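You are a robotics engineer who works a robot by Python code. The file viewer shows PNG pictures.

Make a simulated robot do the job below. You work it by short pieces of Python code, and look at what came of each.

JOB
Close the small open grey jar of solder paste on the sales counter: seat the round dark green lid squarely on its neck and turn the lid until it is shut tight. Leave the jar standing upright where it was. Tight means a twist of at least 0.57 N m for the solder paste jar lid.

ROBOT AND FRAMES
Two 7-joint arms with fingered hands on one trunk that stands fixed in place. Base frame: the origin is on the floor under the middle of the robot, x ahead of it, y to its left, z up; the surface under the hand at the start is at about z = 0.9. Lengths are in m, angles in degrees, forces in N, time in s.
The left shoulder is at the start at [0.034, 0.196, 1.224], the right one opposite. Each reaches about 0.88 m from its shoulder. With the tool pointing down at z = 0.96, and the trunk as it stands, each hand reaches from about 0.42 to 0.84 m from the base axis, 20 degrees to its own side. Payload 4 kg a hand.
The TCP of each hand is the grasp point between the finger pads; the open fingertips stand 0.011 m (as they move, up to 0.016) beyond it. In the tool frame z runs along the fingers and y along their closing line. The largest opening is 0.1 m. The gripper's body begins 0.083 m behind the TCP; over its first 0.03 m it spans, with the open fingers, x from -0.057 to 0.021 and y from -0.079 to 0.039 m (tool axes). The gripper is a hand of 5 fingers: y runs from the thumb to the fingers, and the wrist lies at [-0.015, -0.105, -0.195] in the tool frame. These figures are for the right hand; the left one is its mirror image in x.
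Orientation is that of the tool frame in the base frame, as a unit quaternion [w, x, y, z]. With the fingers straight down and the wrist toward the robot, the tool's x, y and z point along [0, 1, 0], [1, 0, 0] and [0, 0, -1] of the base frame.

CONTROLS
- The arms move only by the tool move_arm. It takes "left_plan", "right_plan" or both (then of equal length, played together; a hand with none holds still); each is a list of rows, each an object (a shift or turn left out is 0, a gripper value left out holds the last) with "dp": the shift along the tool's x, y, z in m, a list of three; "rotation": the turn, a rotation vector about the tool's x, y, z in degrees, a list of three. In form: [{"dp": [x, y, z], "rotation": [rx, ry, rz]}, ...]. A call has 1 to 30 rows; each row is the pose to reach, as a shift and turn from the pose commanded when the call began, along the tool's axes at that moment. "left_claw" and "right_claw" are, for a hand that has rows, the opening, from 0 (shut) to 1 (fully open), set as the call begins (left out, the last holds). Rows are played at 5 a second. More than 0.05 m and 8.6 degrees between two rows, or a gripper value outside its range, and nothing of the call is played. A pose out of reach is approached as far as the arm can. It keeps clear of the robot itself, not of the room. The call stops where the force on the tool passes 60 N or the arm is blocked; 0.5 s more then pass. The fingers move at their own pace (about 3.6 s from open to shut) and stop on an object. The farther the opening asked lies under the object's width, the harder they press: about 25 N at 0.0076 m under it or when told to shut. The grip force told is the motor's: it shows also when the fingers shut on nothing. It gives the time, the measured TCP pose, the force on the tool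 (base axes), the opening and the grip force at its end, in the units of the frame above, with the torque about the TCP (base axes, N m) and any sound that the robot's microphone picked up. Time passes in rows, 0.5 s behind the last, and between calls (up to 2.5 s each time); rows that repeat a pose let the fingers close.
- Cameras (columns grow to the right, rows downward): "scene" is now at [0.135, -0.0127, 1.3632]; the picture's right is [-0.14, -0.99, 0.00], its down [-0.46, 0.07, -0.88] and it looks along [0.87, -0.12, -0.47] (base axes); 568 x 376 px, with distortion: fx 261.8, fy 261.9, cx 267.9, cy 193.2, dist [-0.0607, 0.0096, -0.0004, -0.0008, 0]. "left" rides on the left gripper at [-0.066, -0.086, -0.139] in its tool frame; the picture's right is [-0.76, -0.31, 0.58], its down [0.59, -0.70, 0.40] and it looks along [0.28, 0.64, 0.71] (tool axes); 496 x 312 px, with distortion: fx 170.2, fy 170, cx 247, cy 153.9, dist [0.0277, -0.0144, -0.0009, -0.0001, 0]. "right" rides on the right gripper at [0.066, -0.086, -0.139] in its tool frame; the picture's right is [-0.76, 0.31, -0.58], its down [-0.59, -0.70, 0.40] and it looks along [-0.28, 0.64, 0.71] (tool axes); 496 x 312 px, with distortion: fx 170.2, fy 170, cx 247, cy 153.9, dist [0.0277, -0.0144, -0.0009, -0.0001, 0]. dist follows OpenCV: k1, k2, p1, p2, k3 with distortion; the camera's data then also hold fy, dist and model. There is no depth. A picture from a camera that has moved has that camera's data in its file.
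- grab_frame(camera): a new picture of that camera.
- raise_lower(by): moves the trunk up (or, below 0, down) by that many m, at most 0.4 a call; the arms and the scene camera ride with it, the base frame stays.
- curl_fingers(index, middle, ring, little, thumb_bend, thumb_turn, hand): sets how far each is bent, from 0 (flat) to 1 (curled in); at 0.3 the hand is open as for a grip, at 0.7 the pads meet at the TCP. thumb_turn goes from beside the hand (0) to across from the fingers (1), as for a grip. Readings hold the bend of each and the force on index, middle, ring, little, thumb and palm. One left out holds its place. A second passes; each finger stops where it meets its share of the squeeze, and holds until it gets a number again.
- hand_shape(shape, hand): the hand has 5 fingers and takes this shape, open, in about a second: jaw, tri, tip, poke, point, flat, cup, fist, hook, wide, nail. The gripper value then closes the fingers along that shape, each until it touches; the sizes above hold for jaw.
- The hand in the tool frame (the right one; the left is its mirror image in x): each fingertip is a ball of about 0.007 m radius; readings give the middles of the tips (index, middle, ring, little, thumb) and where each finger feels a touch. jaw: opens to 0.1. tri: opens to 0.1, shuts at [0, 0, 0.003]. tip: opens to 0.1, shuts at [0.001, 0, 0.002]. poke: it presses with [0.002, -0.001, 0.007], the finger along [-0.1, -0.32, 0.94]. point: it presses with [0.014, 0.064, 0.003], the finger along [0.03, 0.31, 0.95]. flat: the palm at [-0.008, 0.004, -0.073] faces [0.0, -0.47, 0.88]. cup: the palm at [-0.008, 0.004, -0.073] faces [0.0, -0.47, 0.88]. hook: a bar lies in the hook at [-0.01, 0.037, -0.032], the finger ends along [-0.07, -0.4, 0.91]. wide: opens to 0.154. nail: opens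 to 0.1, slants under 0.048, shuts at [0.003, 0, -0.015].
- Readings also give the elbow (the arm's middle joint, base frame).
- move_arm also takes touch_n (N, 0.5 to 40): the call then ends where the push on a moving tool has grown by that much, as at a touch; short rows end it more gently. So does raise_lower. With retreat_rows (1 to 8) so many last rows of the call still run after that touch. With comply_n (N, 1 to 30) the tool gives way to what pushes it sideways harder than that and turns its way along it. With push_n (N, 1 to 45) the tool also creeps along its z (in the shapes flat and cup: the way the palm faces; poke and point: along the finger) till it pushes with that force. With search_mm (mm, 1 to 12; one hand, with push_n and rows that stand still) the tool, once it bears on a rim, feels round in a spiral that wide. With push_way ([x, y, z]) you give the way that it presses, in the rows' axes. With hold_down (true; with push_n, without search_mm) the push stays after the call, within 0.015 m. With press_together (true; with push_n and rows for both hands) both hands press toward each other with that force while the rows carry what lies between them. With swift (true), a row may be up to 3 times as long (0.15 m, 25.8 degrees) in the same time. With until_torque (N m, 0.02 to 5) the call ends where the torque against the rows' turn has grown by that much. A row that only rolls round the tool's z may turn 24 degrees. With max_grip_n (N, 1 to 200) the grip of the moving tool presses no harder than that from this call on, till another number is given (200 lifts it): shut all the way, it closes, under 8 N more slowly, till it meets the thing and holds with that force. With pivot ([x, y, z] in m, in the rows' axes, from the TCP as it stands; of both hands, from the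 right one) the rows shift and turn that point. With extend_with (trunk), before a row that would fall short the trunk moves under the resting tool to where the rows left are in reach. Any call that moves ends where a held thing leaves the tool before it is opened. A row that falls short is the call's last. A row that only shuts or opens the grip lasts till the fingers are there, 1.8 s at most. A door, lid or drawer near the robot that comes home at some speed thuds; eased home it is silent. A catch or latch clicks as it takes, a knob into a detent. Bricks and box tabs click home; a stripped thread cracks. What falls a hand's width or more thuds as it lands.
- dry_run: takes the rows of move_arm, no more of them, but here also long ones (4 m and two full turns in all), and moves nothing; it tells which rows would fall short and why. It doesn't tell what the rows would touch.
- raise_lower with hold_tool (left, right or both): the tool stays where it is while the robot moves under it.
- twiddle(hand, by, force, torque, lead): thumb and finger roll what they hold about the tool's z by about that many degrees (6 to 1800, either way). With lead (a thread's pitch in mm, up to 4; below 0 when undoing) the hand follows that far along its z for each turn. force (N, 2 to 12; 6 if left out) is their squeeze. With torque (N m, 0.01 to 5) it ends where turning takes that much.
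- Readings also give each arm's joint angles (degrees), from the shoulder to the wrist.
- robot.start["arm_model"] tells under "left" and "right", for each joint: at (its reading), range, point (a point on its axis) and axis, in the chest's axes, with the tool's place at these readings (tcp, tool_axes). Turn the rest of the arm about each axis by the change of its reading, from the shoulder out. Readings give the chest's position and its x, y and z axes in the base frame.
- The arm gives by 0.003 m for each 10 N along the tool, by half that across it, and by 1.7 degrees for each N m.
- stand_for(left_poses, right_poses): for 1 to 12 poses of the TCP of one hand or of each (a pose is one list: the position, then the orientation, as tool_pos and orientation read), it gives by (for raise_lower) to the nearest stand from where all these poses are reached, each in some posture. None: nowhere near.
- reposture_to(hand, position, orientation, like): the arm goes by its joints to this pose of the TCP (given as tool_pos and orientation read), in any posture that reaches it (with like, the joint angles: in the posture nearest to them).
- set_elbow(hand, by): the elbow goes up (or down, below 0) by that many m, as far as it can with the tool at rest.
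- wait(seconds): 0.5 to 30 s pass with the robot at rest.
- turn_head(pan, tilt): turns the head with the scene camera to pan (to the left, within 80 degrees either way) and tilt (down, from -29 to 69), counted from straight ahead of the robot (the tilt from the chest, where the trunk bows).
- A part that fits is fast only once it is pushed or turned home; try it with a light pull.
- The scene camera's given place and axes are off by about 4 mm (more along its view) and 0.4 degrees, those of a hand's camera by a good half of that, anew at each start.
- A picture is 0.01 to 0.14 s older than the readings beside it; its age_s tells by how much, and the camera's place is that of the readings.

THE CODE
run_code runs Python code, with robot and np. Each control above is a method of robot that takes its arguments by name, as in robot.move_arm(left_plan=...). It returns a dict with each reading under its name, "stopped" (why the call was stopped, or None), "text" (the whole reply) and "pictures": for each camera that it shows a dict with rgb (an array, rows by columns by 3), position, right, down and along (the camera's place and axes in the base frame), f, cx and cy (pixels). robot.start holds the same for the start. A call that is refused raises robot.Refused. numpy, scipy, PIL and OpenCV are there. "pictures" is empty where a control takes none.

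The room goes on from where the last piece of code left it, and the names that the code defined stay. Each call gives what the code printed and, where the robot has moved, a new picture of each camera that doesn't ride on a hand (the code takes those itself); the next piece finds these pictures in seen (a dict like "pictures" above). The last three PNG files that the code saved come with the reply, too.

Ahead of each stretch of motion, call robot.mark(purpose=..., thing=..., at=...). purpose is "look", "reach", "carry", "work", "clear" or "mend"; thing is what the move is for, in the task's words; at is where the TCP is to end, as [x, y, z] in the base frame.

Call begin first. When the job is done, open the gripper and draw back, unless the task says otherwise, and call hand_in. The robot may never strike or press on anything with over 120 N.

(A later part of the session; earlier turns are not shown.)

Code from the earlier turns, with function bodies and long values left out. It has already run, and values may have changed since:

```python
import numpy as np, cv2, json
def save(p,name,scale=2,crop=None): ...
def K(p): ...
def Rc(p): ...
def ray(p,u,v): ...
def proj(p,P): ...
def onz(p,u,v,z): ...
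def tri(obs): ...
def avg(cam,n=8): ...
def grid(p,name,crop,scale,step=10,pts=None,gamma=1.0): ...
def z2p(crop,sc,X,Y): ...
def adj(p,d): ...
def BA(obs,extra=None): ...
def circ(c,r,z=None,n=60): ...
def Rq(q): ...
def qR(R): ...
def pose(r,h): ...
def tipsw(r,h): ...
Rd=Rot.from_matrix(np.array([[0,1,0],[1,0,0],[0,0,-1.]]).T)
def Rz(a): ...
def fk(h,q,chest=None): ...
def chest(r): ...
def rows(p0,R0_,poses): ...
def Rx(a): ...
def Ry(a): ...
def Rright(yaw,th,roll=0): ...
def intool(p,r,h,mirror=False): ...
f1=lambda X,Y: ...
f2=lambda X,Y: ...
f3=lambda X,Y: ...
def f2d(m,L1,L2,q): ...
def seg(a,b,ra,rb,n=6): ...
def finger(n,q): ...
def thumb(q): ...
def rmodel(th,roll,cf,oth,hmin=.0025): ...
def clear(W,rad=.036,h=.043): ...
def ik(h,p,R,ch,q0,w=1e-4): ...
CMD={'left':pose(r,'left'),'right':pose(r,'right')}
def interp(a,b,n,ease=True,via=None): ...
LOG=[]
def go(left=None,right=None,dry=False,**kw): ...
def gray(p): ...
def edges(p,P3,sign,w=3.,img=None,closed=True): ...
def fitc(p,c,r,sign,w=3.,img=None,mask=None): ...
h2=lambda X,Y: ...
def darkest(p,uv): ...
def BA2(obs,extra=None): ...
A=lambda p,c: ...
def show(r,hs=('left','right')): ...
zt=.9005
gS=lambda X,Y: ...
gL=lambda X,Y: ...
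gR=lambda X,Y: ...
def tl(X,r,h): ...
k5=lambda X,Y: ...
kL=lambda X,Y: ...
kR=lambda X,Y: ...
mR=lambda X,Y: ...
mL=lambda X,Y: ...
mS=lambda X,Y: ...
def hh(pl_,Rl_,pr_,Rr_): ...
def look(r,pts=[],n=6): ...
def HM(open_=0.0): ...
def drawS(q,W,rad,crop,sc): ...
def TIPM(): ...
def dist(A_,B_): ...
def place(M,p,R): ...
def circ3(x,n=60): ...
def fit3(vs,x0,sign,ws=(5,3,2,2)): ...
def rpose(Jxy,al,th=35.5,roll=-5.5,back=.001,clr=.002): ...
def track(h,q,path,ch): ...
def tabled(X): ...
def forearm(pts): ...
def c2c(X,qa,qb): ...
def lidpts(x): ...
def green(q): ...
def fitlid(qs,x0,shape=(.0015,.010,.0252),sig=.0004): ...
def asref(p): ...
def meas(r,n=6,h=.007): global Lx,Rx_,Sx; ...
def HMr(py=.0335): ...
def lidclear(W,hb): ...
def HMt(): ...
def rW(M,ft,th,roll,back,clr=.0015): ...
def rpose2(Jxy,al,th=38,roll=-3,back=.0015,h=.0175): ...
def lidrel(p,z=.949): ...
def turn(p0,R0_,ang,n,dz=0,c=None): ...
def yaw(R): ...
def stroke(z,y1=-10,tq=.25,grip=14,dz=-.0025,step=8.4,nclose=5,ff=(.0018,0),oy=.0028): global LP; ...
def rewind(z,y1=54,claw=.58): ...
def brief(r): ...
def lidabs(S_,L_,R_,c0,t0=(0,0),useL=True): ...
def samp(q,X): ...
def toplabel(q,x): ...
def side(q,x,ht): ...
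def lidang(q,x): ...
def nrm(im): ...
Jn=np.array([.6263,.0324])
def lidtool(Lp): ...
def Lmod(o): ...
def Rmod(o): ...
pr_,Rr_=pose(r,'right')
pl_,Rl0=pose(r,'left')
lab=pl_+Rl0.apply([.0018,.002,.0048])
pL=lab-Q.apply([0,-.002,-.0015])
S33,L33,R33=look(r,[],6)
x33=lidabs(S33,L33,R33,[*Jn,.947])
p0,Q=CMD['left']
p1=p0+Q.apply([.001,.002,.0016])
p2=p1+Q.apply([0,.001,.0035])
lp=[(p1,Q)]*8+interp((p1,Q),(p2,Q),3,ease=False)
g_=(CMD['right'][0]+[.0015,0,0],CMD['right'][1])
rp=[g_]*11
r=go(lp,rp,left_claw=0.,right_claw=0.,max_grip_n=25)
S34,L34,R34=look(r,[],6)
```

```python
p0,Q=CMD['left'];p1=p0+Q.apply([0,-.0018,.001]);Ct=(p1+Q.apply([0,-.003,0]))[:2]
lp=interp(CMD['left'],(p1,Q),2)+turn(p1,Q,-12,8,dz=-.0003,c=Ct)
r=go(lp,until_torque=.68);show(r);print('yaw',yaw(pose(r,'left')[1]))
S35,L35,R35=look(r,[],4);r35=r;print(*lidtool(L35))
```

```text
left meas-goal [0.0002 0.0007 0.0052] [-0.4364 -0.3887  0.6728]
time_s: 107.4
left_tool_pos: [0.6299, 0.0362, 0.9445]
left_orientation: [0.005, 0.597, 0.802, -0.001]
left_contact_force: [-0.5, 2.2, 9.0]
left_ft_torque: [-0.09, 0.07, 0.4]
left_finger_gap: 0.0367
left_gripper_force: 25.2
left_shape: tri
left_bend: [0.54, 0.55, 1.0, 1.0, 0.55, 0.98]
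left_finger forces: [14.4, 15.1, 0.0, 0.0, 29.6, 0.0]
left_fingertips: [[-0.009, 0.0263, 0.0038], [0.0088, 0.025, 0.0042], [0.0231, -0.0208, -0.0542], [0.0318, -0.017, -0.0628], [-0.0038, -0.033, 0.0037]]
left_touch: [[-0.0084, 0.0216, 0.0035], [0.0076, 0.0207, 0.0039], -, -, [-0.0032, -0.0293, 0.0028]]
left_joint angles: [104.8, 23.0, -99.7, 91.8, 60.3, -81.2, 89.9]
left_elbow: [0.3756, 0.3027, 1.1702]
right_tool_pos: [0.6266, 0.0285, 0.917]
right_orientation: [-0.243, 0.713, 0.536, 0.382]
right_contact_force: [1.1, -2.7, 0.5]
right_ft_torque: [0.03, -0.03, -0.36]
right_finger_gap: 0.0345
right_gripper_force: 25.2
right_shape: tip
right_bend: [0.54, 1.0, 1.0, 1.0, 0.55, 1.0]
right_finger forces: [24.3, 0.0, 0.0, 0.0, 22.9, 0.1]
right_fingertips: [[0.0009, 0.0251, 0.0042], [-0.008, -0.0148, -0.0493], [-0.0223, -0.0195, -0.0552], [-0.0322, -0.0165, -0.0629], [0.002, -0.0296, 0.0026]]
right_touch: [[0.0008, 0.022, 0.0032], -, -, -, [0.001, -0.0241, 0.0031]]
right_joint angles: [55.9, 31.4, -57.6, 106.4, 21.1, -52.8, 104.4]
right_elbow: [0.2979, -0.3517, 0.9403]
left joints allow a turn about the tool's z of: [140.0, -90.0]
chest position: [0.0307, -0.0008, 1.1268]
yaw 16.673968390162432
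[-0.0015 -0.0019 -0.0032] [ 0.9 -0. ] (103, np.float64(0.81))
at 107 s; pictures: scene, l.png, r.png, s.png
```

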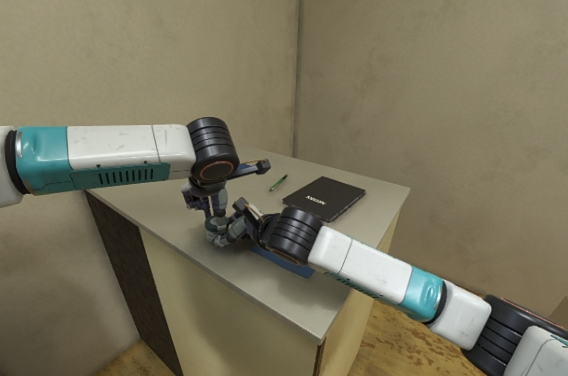

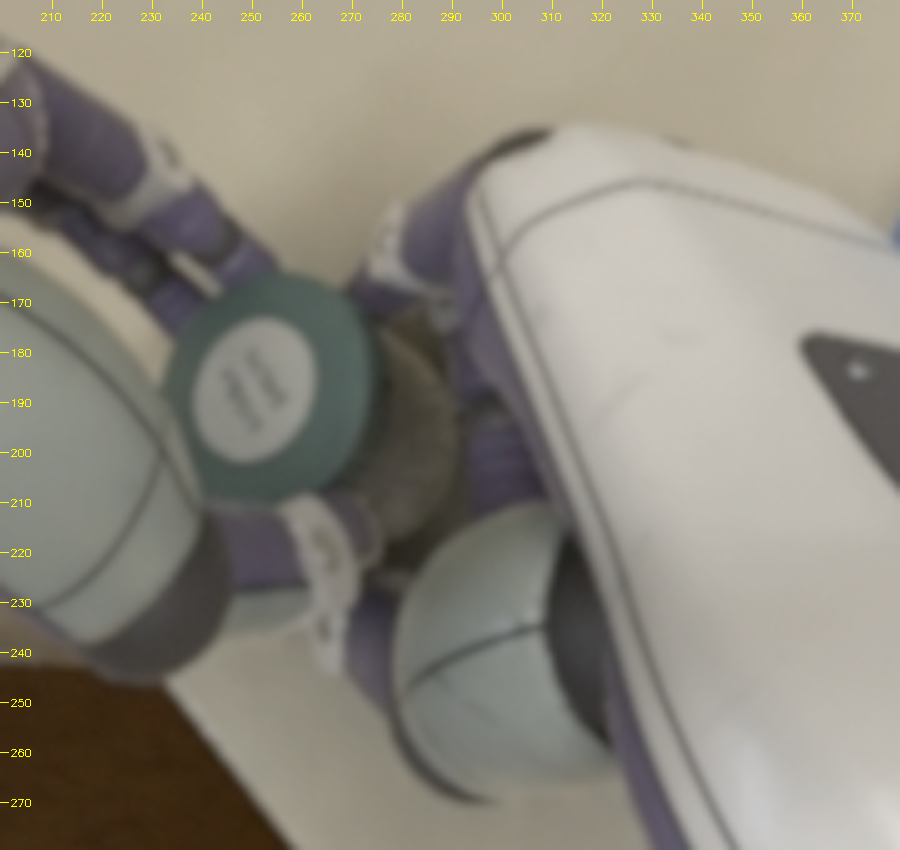

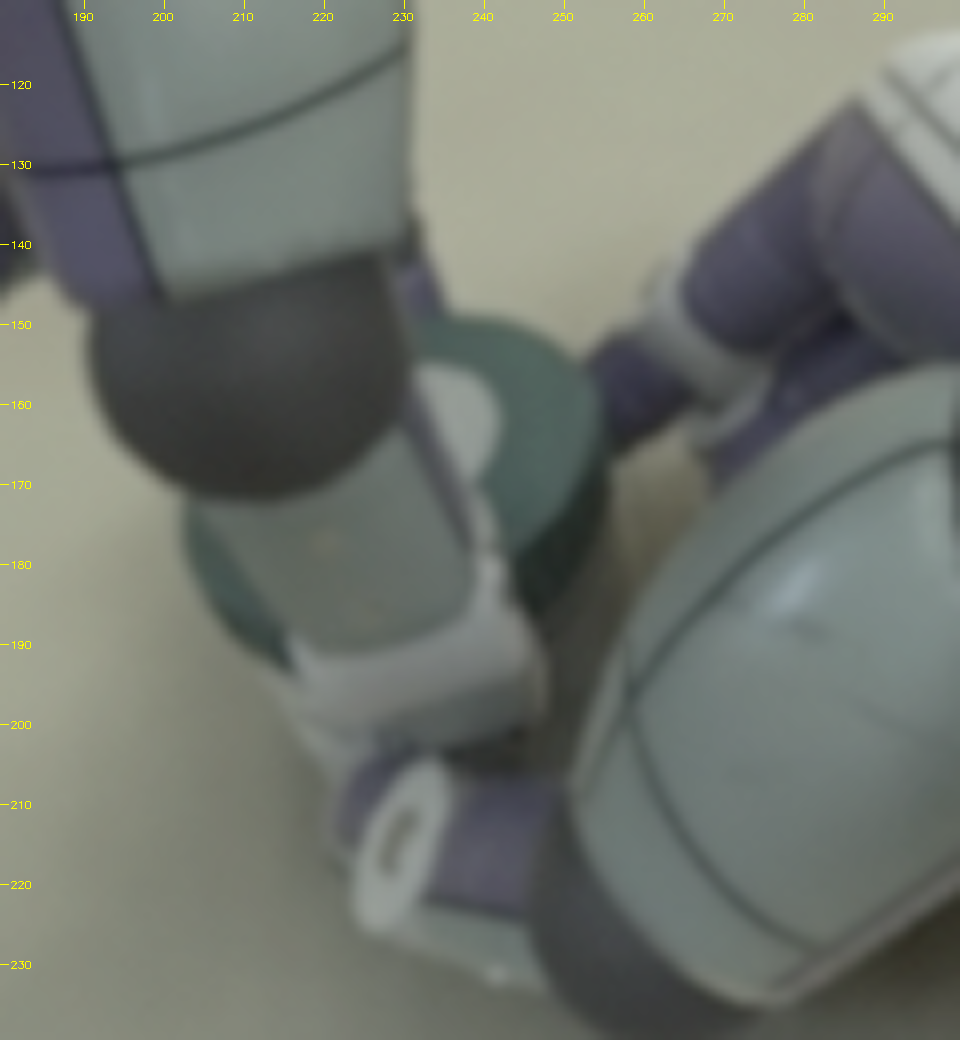

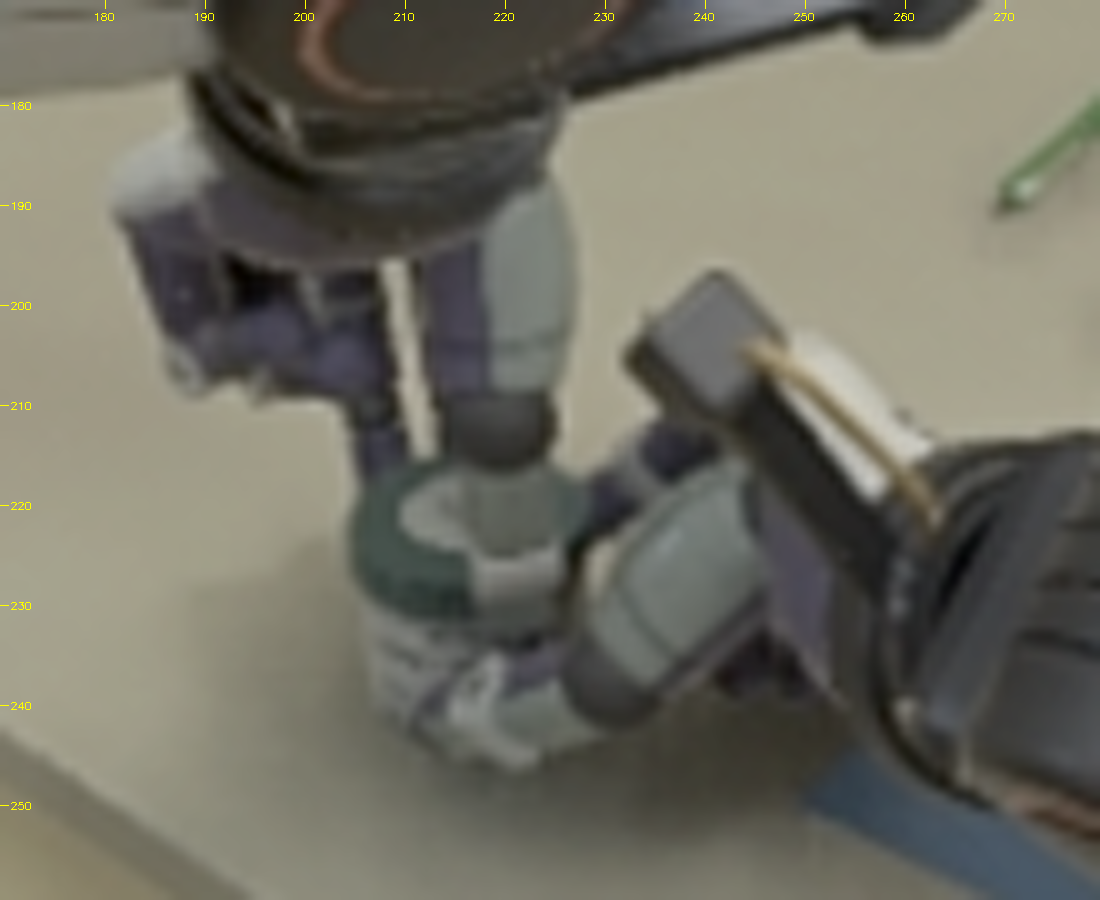

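```python
import inspect
print(Ct, CMD['left'][0], yaw(CMD['left'][1]), CMD['right'][0])
print(r['text'])
```

```text
[0.6269 0.0346] [0.6297 0.0355 0.9393] 16.0 [0.6255 0.0292 0.9173]
time_s: 107.4
left_tool_pos: [0.6299, 0.0362, 0.9445]
left_orientation: [0.005, 0.597, 0.802, -0.001]
left_contact_force: [-0.5, 2.2, 9.0]
left_ft_torque: [-0.09, 0.07, 0.4]
left_finger_gap: 0.0367
left_gripper_force: 25.2
left_shape: tri
left_bend: [0.54, 0.55, 1.0, 1.0, 0.55, 0.98]
left_finger forces: [14.4, 15.1, 0.0, 0.0, 29.6, 0.0]
left_fingertips: [[-0.009, 0.0263, 0.0038], [0.0088, 0.025, 0.0042], [0.0231, -0.0208, -0.0542], [0.0318, -0.017, -0.0628], [-0.0038, -0.033, 0.0037]]
left_touch: [[-0.0084, 0.0216, 0.0035], [0.0076, 0.0207, 0.0039], -, -, [-0.0032, -0.0293, 0.0028]]
left_joint angles: [104.8, 23.0, -99.7, 91.8, 60.3, -81.2, 89.9]
left_elbow: [0.3756, 0.3027, 1.1702]
right_tool_pos: [0.6266, 0.0285, 0.917]
right_orientation: [-0.243, 0.713, 0.536, 0.382]
right_contact_force: [1.1, -2.7, 0.5]
right_ft_torque: [0.03, -0.03, -0.36]
right_finger_gap: 0.0345
right_gripper_force: 25.2
right_shape: tip
right_bend: [0.54, 1.0, 1.0, 1.0, 0.55, 1.0]
right_finger forces: [24.3, 0.0, 0.0, 0.0, 22.9, 0.1]
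right_fingertips: [[0.0009, 0.0251, 0.0042], [-0.008, -0.0148, -0.0493], [-0.0223, -0.0195, -0.0552], [-0.0322, -0.0165, -0.0629], [0.002, -0.0296, 0.0026]]
right_touch: [[0.0008, 0.022, 0.0032], -, -, -, [0.001, -0.0241, 0.0031]]
right_joint angles: [55.9, 31.4, -57.6, 106.4, 21.1, -52.8, 104.4]
right_elbow: [0.2979, -0.3517, 0.9403]
left joints allow a turn about the tool's z of: [140.0, -90.0]
trunk travel left (down, up): [-0.324, 0.423]
chest position: [0.0307, -0.0008, 1.1268]
chest axes: [[0.9946, -0.0001, -0.1038], [0.0001, 1.0, 0.0], [0.1038, -0.0001, 0.9946]]
head pan, tilt: [-8.0, 28.0]
at 107 s; pictures: none, as the robot has not moved
```

```python
robot.mark(purpose='work',thing='dark green lid of the solder paste jar',at=[0.6297,0.035,0.9445])
r=go(turn(*CMD['left'],-9,6,dz=-.0002,c=Ct),until_torque=.36)
if r['stopped']: CMD['right']=pose(r,'right')
brief(r);print(r['left_fingertips'],r['right_fingertips'])
S,L,R=look(r)
print(lidtool(L))
```

```text
left meas-goal [-0.0003  0.003   0.0055] [ 0.1155 -0.561   1.3501]
t 109.2 stopped None yaw 8.3 []
   left tool_pos=[0.6295, 0.038, 0.9446] contact_force=[-0.1, 4.8, 6.7] ft_torque=[0.01, -0.04, 0.51] finger forces=[15.1, 14.4, 0.0, 0.0, 25.9, 0.1] touch=[[-0.0098, 0.023, 0.0038], [0.007, 0.0207, 0.0044], None, None, [-0.0005, -0.0281, 0.0031]]
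   right tool_pos=[0.6266, 0.0284, 0.9172] contact_force=[0.9, -4.3, 0.0] ft_torque=[0.0, -0.06, -0.53] finger forces=[25.1, 0.0, 0.1, 0.1, 23.0, 0.1] touch=[[0.0013, 0.0201, 0.0048], None, None, None, [0.0009, -0.0238, 0.0038]]
[[-0.0087, 0.0276, 0.0032], [0.0086, 0.0253, 0.0047], [0.0231, -0.0208, -0.0542], [0.0318, -0.017, -0.0628], [-0.0009, -0.0335, 0.0032]] [[-0.0005, 0.0242, 0.004], [-0.008, -0.0148, -0.0493], [-0.0223, -0.0195, -0.0552], [-0.0322, -0.0165, -0.0629], [0.002, -0.0296, 0.0026]]
(array([-0.0031, -0.0015, -0.0031]), array([-0.2, -0.7]), (99, np.float64(0.88)))
at 109 s; pictures: scene, l.png, r.png, s.png
```

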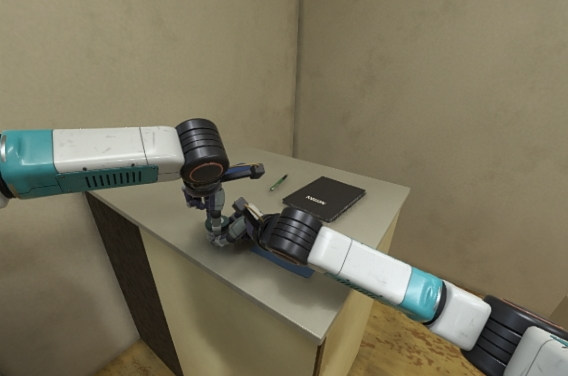

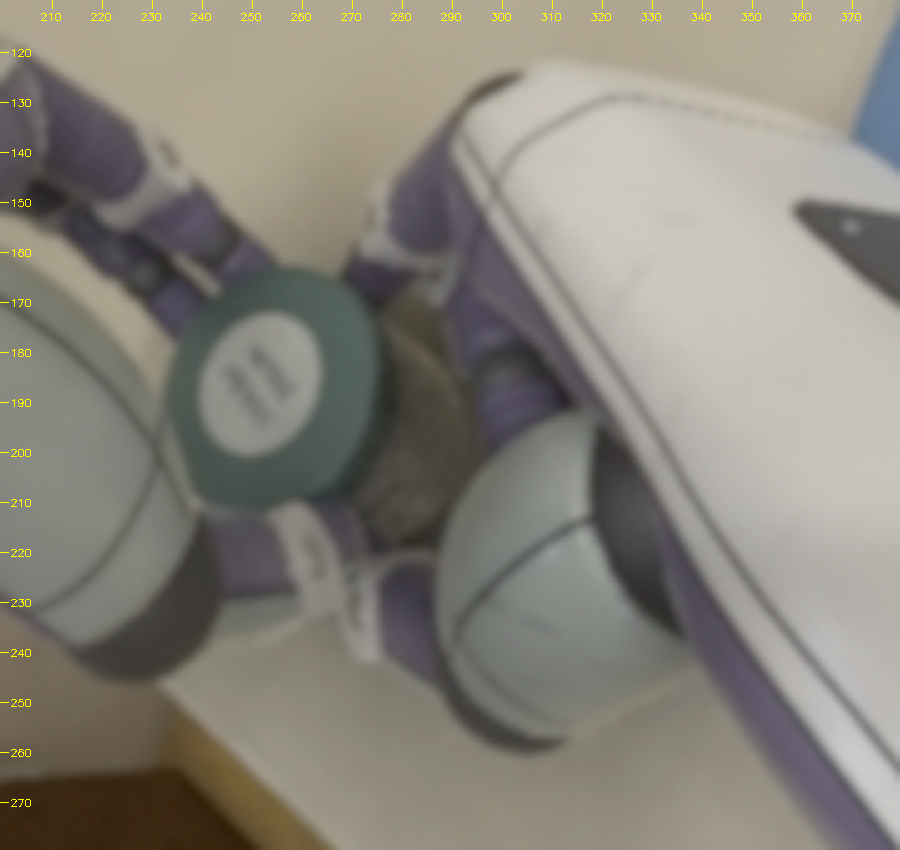

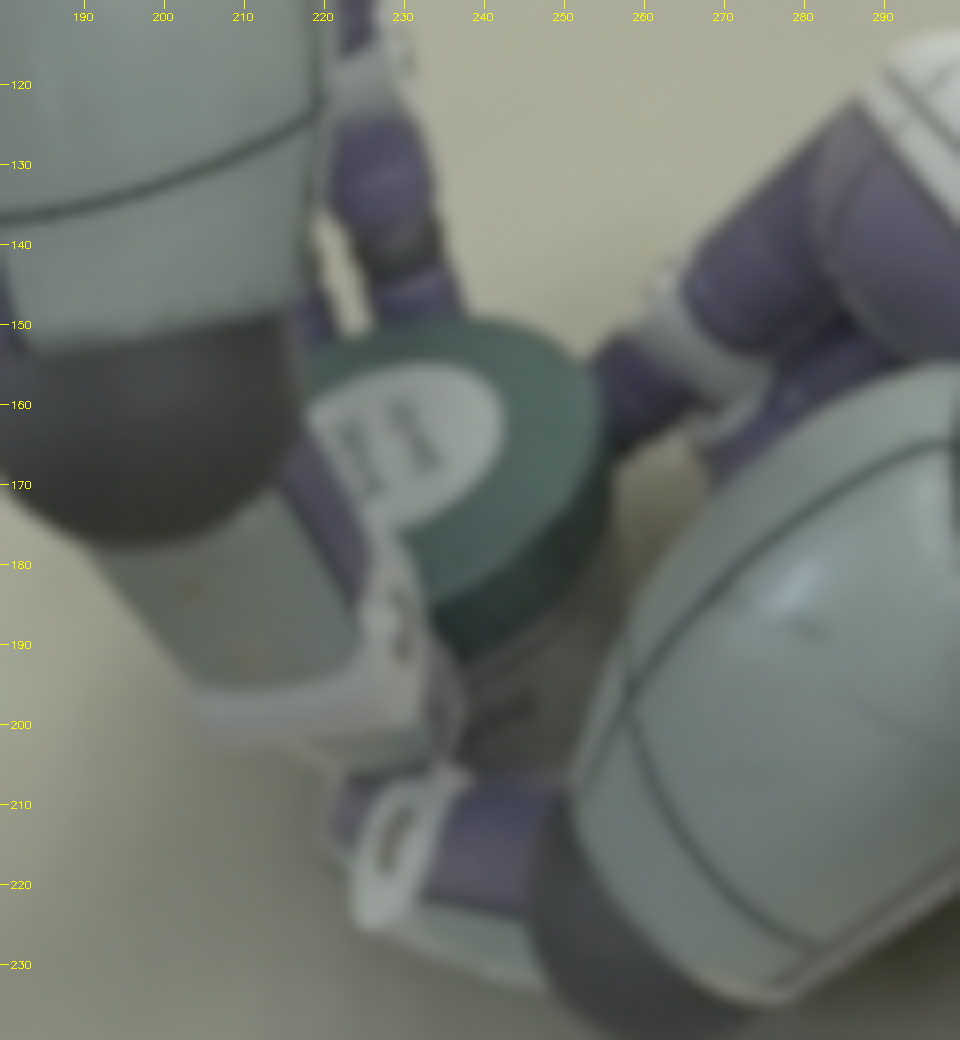

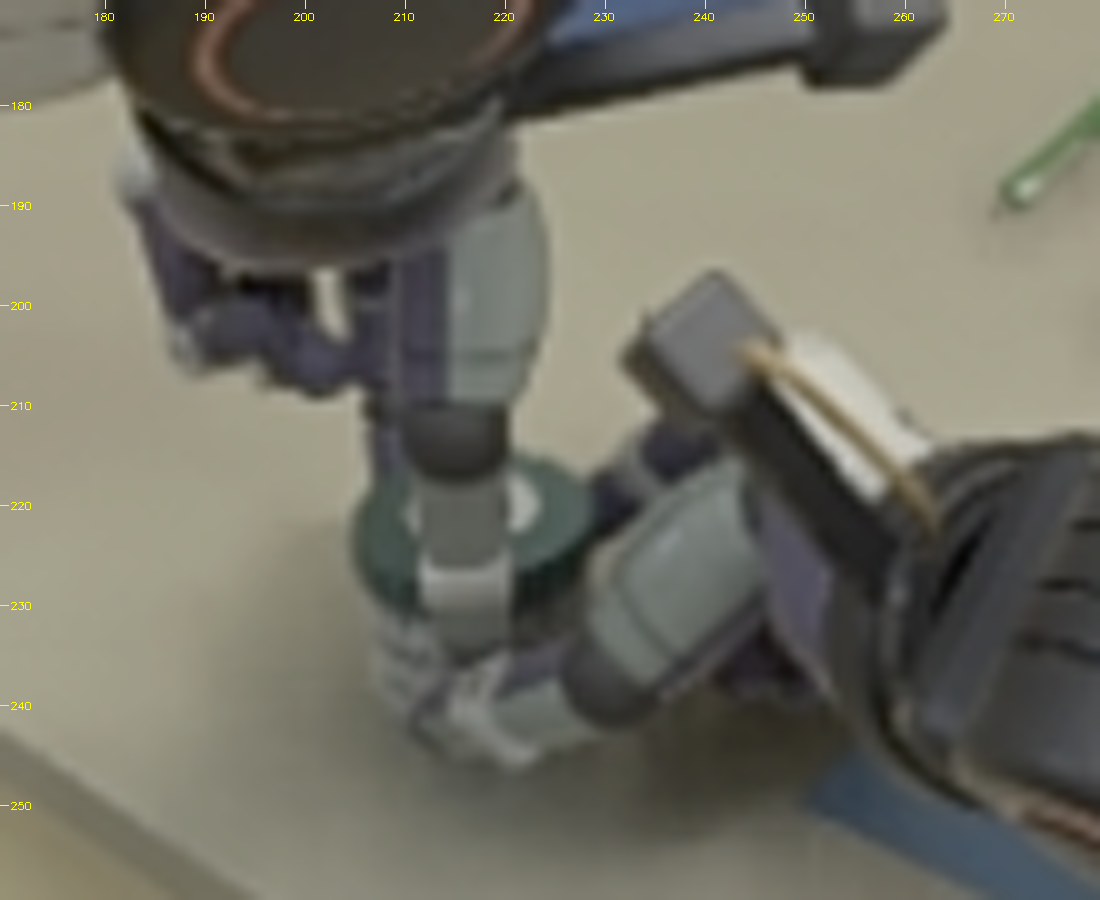

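```python
Lprev,Rprev=L,R
r=go(turn(*CMD['left'],-9,6,dz=-.0002,c=Ct),until_torque=.25)
if r['stopped']: CMD['right']=pose(r,'right')
brief(r);print(r['left_fingertips'],r['right_fingertips'])
S,L,R=look(r)
print(lidtool(L))
```

```text
left meas-goal [-0.0004  0.0011  0.0054] [-0.0113 -0.6482  1.1896]
t 111.2 stopped None yaw -0.8 []
   left tool_pos=[0.6295, 0.0356, 0.9443] contact_force=[-0.9, 3.8, 7.1] ft_torque=[-0.01, -0.03, 0.68] finger forces=[15.4, 13.6, 0.1, 0.1, 27.1, 0.1] touch=[[-0.0084, 0.0229, 0.0039], [0.0082, 0.0194, 0.0034], None, None, [-0.0002, -0.0281, 0.0028]]
   right tool_pos=[0.6268, 0.0282, 0.9174] contact_force=[0.6, -2.9, 0.4] ft_torque=[0.0, -0.02, -0.68] finger forces=[26.5, 0.0, 0.1, 0.0, 24.1, 0.0] touch=[[-0.0004, 0.0216, 0.0043], None, None, None, [0.0006, -0.0246, 0.0035]]
[[-0.0082, 0.027, 0.0031], [0.0099, 0.0221, 0.0039], [0.0231, -0.0208, -0.0542], [0.0318, -0.017, -0.0628], [-0.0009, -0.0335, 0.0032]] [[-0.0005, 0.0242, 0.004], [-0.008, -0.0148, -0.0493], [-0.0223, -0.0195, -0.0552], [-0.0322, -0.0165, -0.0629], [0.001, -0.0289, 0.0027]]
(array([-0.0042, -0.0015, -0.0031]), array([-0.6, -0.7]), (96, np.float64(0.83)))
at 111 s; pictures: scene, l.png, r.png, s.png
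```

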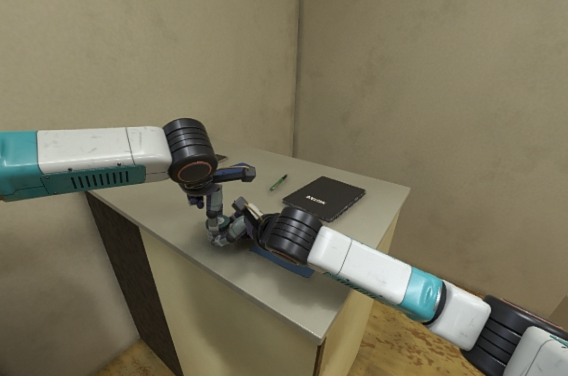

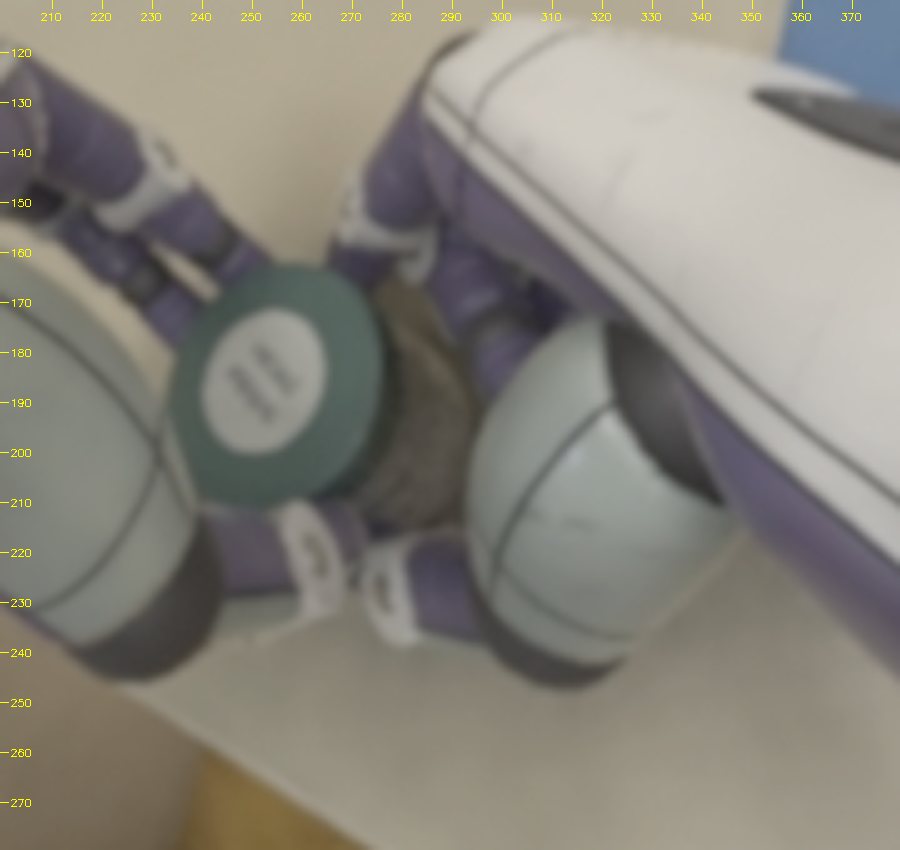

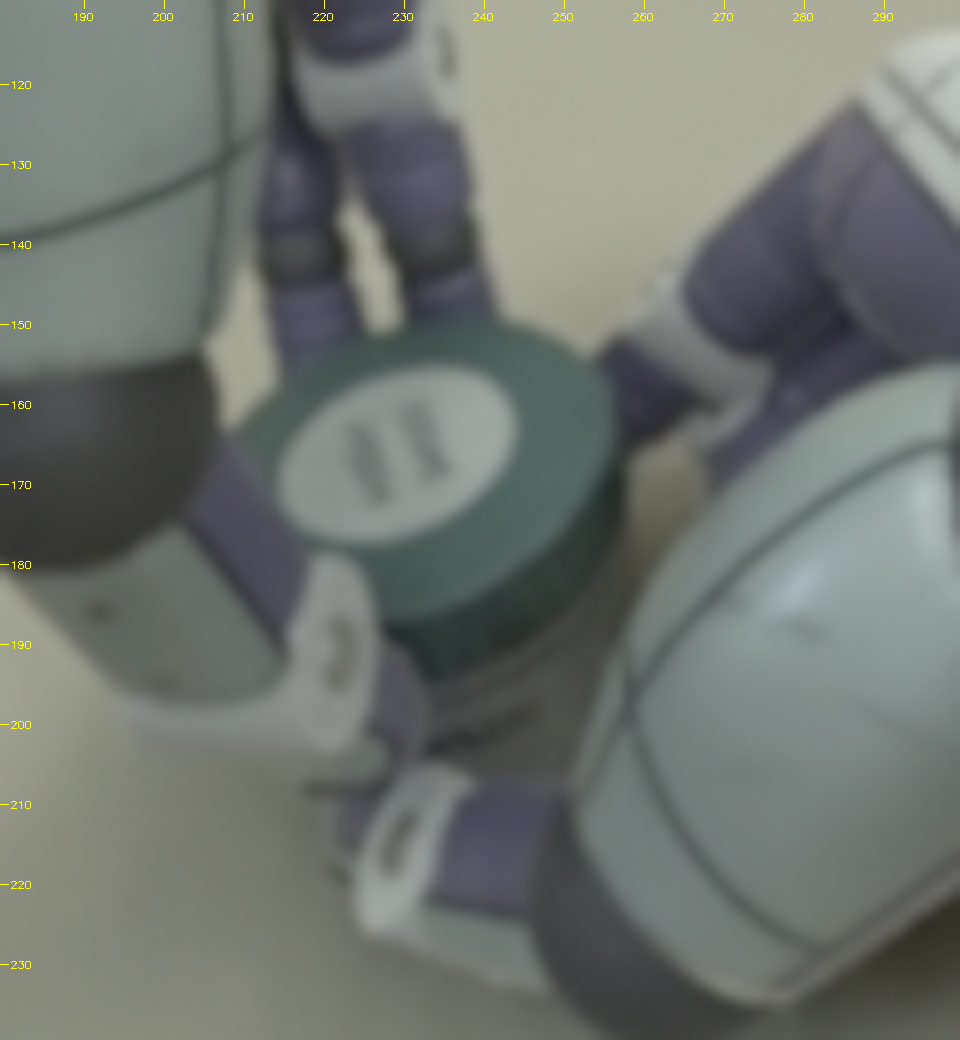

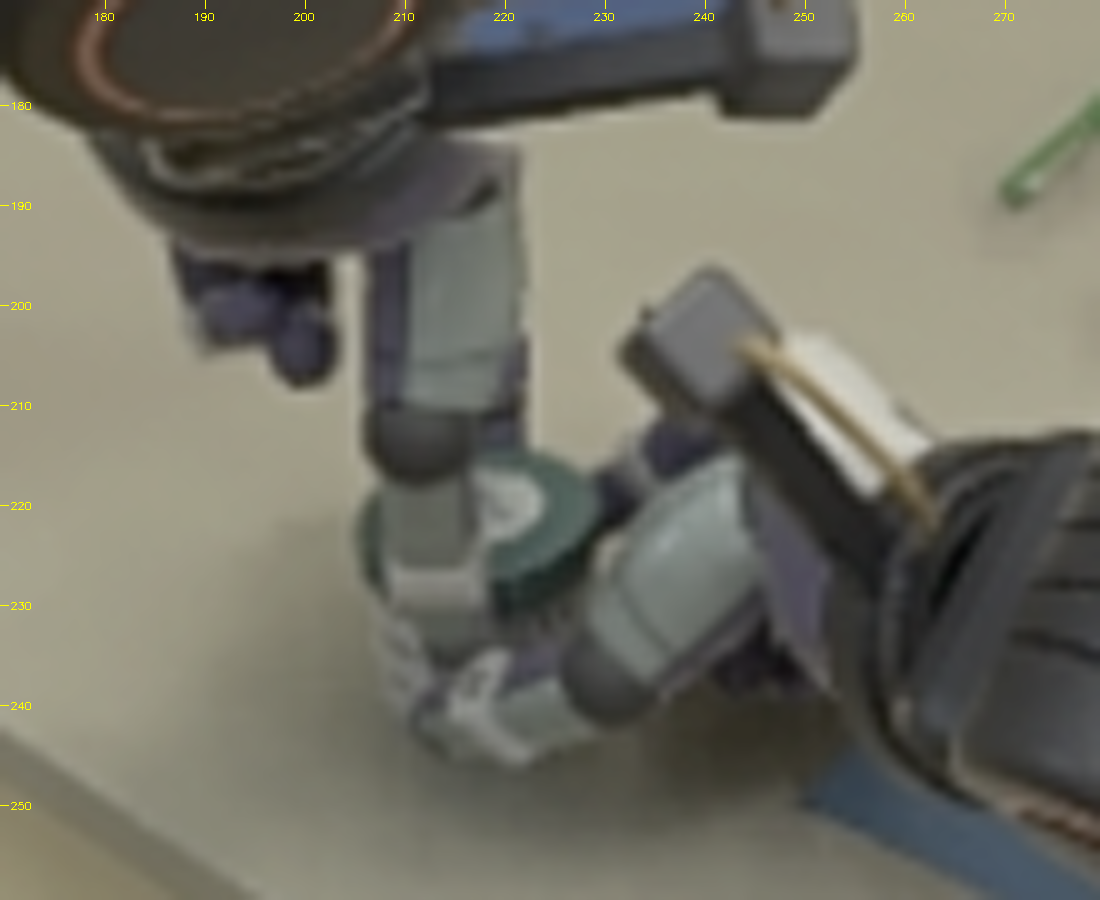

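```python
Lprev,Rprev=L,R
r=go(turn(*CMD['left'],-4,3,dz=-.0001,c=Ct),until_torque=.14)
if r['stopped']: CMD['right']=pose(r,'right')
brief(r);print(r['left_fingertips'],r['right_fingertips'])
S,L,R=look(r)
print(lidtool(L))
print([ (x['time_s'],x.get('left_ft_torque'),x.get('left_gripper_force')) for x in LOG[-14:]])
```

```text
left meas-goal [0.0001 0.0015 0.0043] [-0.1873 -0.4771  1.5418]
t 112.1 stopped None yaw -4.5 []
   left tool_pos=[0.6299, 0.0358, 0.9431] contact_force=[0.2, 5.2, 7.7] ft_torque=[0.01, -0.05, 0.71] finger forces=[15.3, 14.7, 0.0, 0.0, 27.6, 0.0] touch=[[-0.0081, 0.022, 0.0038], [0.0067, 0.019, 0.0025], None, None, [-0.0007, -0.0287, 0.0036]]
   right tool_pos=[0.6282, 0.0265, 0.9177] contact_force=[0.2, -4.3, -0.2] ft_torque=[0.04, 0.01, -0.72] finger forces=[27.5, 0.1, 0.0, 0.0, 24.7, 0.1] touch=[[0.0, 0.0204, 0.0034], None, None, None, [0.0, -0.0247, 0.0032]]
[[-0.0082, 0.027, 0.0031], [0.0089, 0.0231, 0.0045], [0.0231, -0.0208, -0.0542], [0.0318, -0.017, -0.0628], [-0.0009, -0.0335, 0.0032]] [[-0.0007, 0.0248, 0.0037], [-0.008, -0.0148, -0.0493], [-0.0223, -0.0195, -0.0552], [-0.0322, -0.0165, -0.0629], [0.001, -0.0289, 0.0027]]
(array([-0.0047, -0.0017, -0.0035]), array([-0.4, -0.8]), (93, np.float64(0.84)))
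[(77.2, [-0.03, 0.05, -0.03], 0.0), (81.5, [0.01, 0.14, 0.04], 14.7), (83.6, [0.01, 0.02, 0.02], 0.0), (87.5, [-0.03, 0.08, 0.32], 14.2), (93.3, [0.03, -0.04, 0.05], 22.5), (95.2, [-0.01, -0.02, 0.03], 2.8), (98.4, [0.01, 0.0, 0.0], 0.1), (100.5, [-0.03, 0.06, 0.04], 0.0), (102.3, [0.01, 0.0, 0.03], 0.4), (105.0, [-0.06, 0.04, 0.04], 25.4), (107.4, [-0.09, 0.07, 0.4], 25.2), (109.2, [0.01, -0.04, 0.51], 25.2), (111.2, [-0.01, -0.03, 0.68], 24.6), (112.1, [0.01, -0.05, 0.71], 25.3)]
at 112 s; pictures: scene, l.png, r.png, s.png
```

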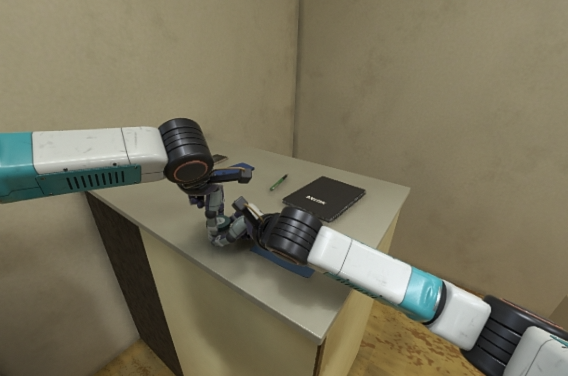

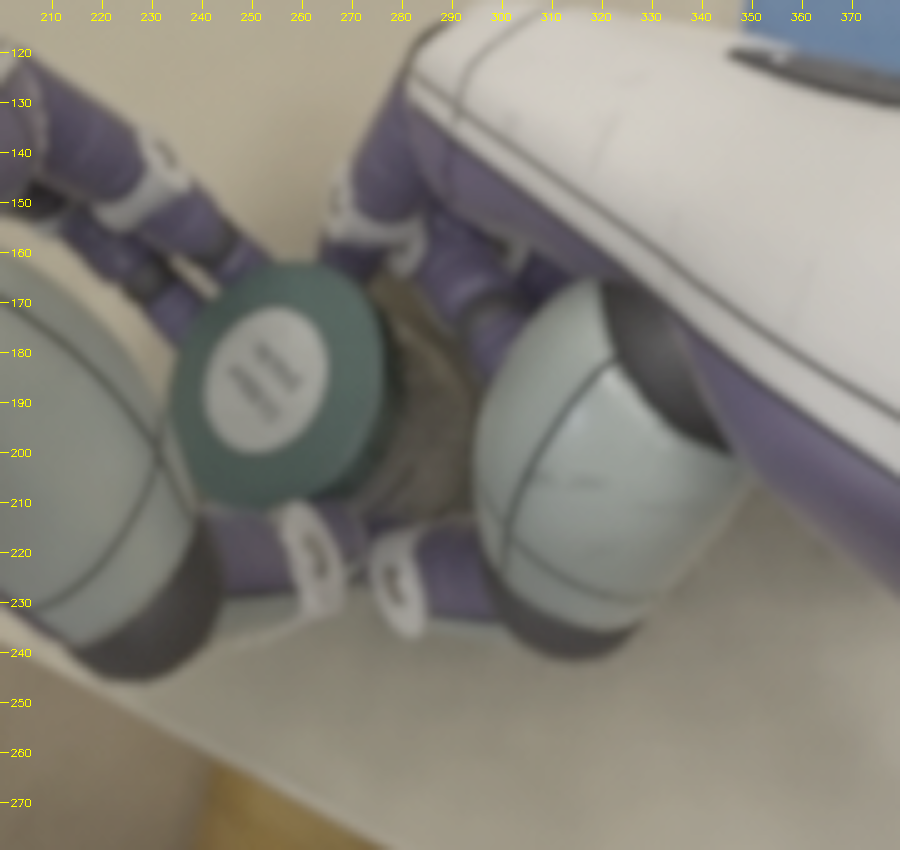

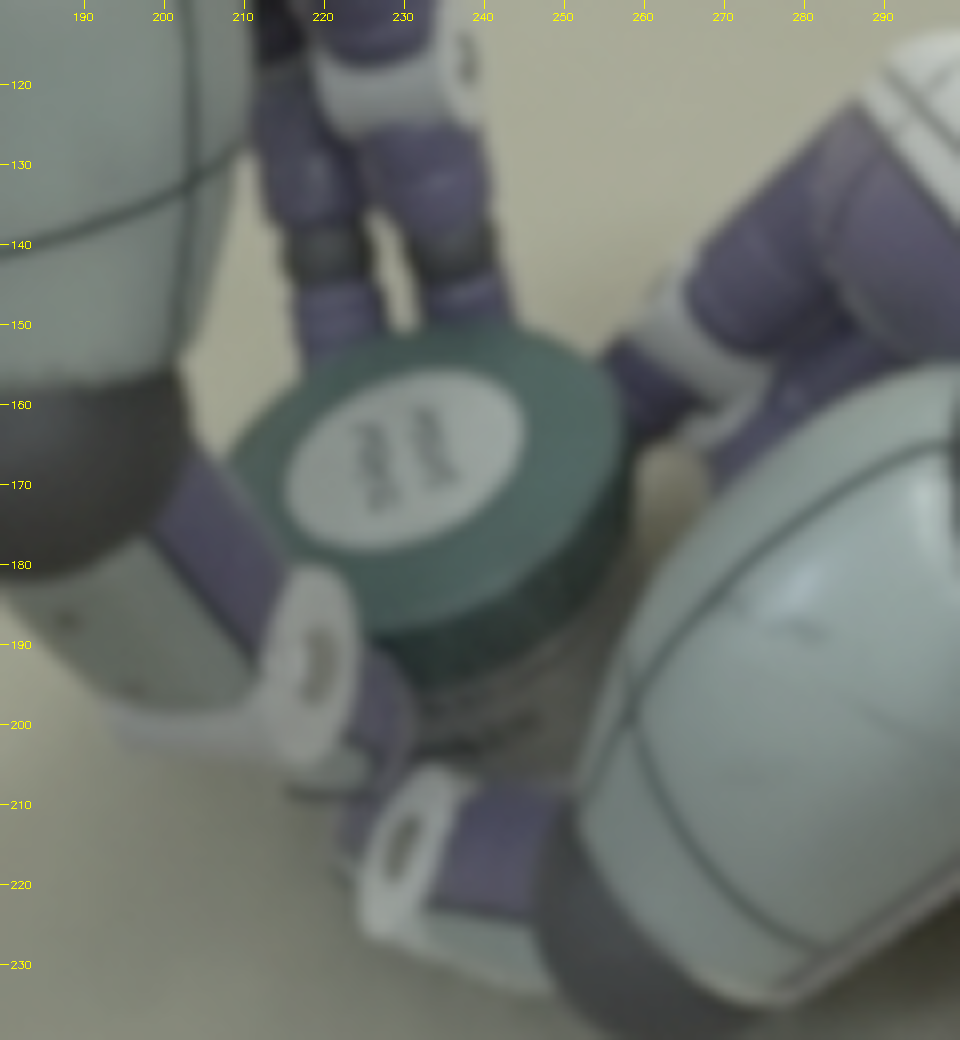

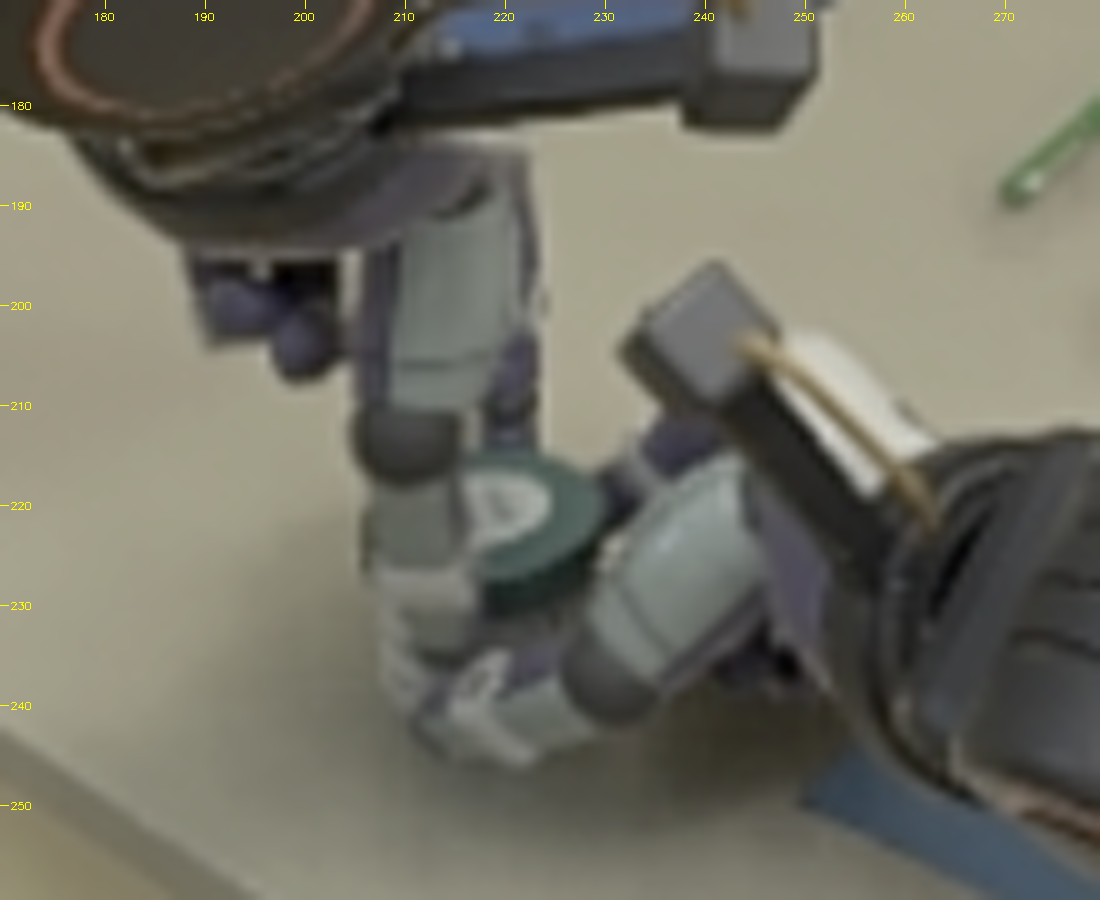

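```python
pm,Rm=pose(r,'left')
p1=np.array([0.6295,0.0345,0.9440])
pend=np.array([0.615,0.075,1.04])
robot.mark(purpose='clear',thing='dark green lid of the solder paste jar',at=pend.tolist())
pl=interp(CMD['left'],(p1,Rm),2,ease=False)+[(p1,Rm)]*3+interp((p1,Rm),(pend,Rm),7,via=p1+[0,0,.085])
for p,_ in pl: print(p.round(4))
print(go(pl,dry=True))
```

```text
[0.6297 0.0344 0.9414]
[0.6295 0.0345 0.944 ]
[0.6295 0.0345 0.944 ]
[0.6295 0.0345 0.944 ]
[0.6295 0.0345 0.944 ]
[0.6294 0.0349 0.9601]
[0.6287 0.0369 0.9808]
[0.627  0.0413 1.0014]
[0.6245 0.0485 1.0185]
[0.6212 0.0578 1.0303]
[0.6177 0.0674 1.0371]
[0.615 0.075 1.04 ]
every row is in reach
left fingertips at the last pose, as now bent (base frame): [[0.64, 0.065, 1.038], [0.637, 0.083, 1.037], [0.595, 0.1, 1.096], [0.599, 0.109, 1.104], [0.581, 0.077, 1.038]]
at 112 s; pictures: scene
```

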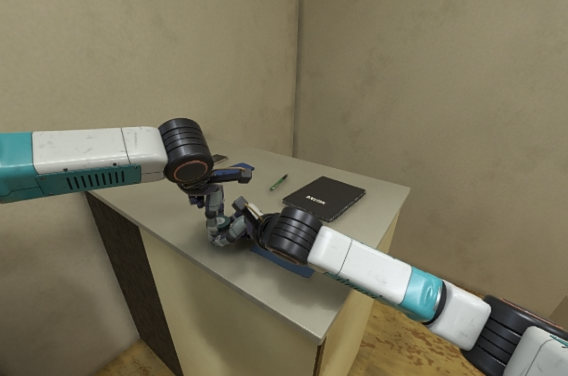

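```python
r=go(pl[:5],left_claw=.65)
brief(r);print(r['left_finger_gap'],r['left_fingertips'])
if max(r['left_finger forces'])<1.5 and not r['stopped']:
    r=go(pl[5:])
    brief(r)
S,L,R=look(r)
```

```text
left meas-goal [-0.0009  0.0014  0.0002] [ 0.157  -0.1687 -0.3229]
t 113.5 stopped None yaw -4.8 []
   left tool_pos=[0.6286, 0.0359, 0.9442] contact_force=[-0.1, -0.1, 0.4] ft_torque=[-0.01, 0.0, 0.0] finger forces=[0.0, 0.1, 0.0, 0.1, 0.0, 0.1] touch=None
   right tool_pos=[0.6261, 0.028, 0.9212] contact_force=[0.9, -0.6, 4.9] ft_torque=[0.02, 0.1, -0.02] finger forces=[25.2, 0.0, 0.0, 0.1, 24.2, 0.1] touch=[[0.0009, 0.0214, 0.0036], None, None, None, [-0.005, -0.024, 0.0021]]
0.0684 [[-0.0091, 0.04, 0.004], [0.0089, 0.04, 0.0045], [0.0242, -0.0189, -0.0449], [0.0325, -0.0172, -0.0529], [-0.0001, -0.0417, 0.0031]]
left meas-goal [-0.0022  0.0008 -0.0007] [ 0.157  -0.1687 -0.3229]
t 115.4 stopped None yaw -4.8 []
   left tool_pos=[0.6128, 0.0758, 1.0393] contact_force=[0.1, -0.3, 0.1] ft_torque=[-0.04, -0.02, 0.0] finger forces=[0.1, 0.1, 0.1, 0.0, 0.0, 0.0] touch=None
   right tool_pos=[0.6265, 0.0283, 0.9162] contact_force=[-0.1, 0.5, 0.9] ft_torque=[0.03, -0.04, -0.04] finger forces=[12.1, 0.1, 0.1, 0.0, 11.9, 0.0] touch=[[0.0002, 0.0217, 0.0046], None, None, None, [0.0012, -0.0242, 0.0026]]
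at 115 s; pictures: scene, l.png, r.png, s.png
```

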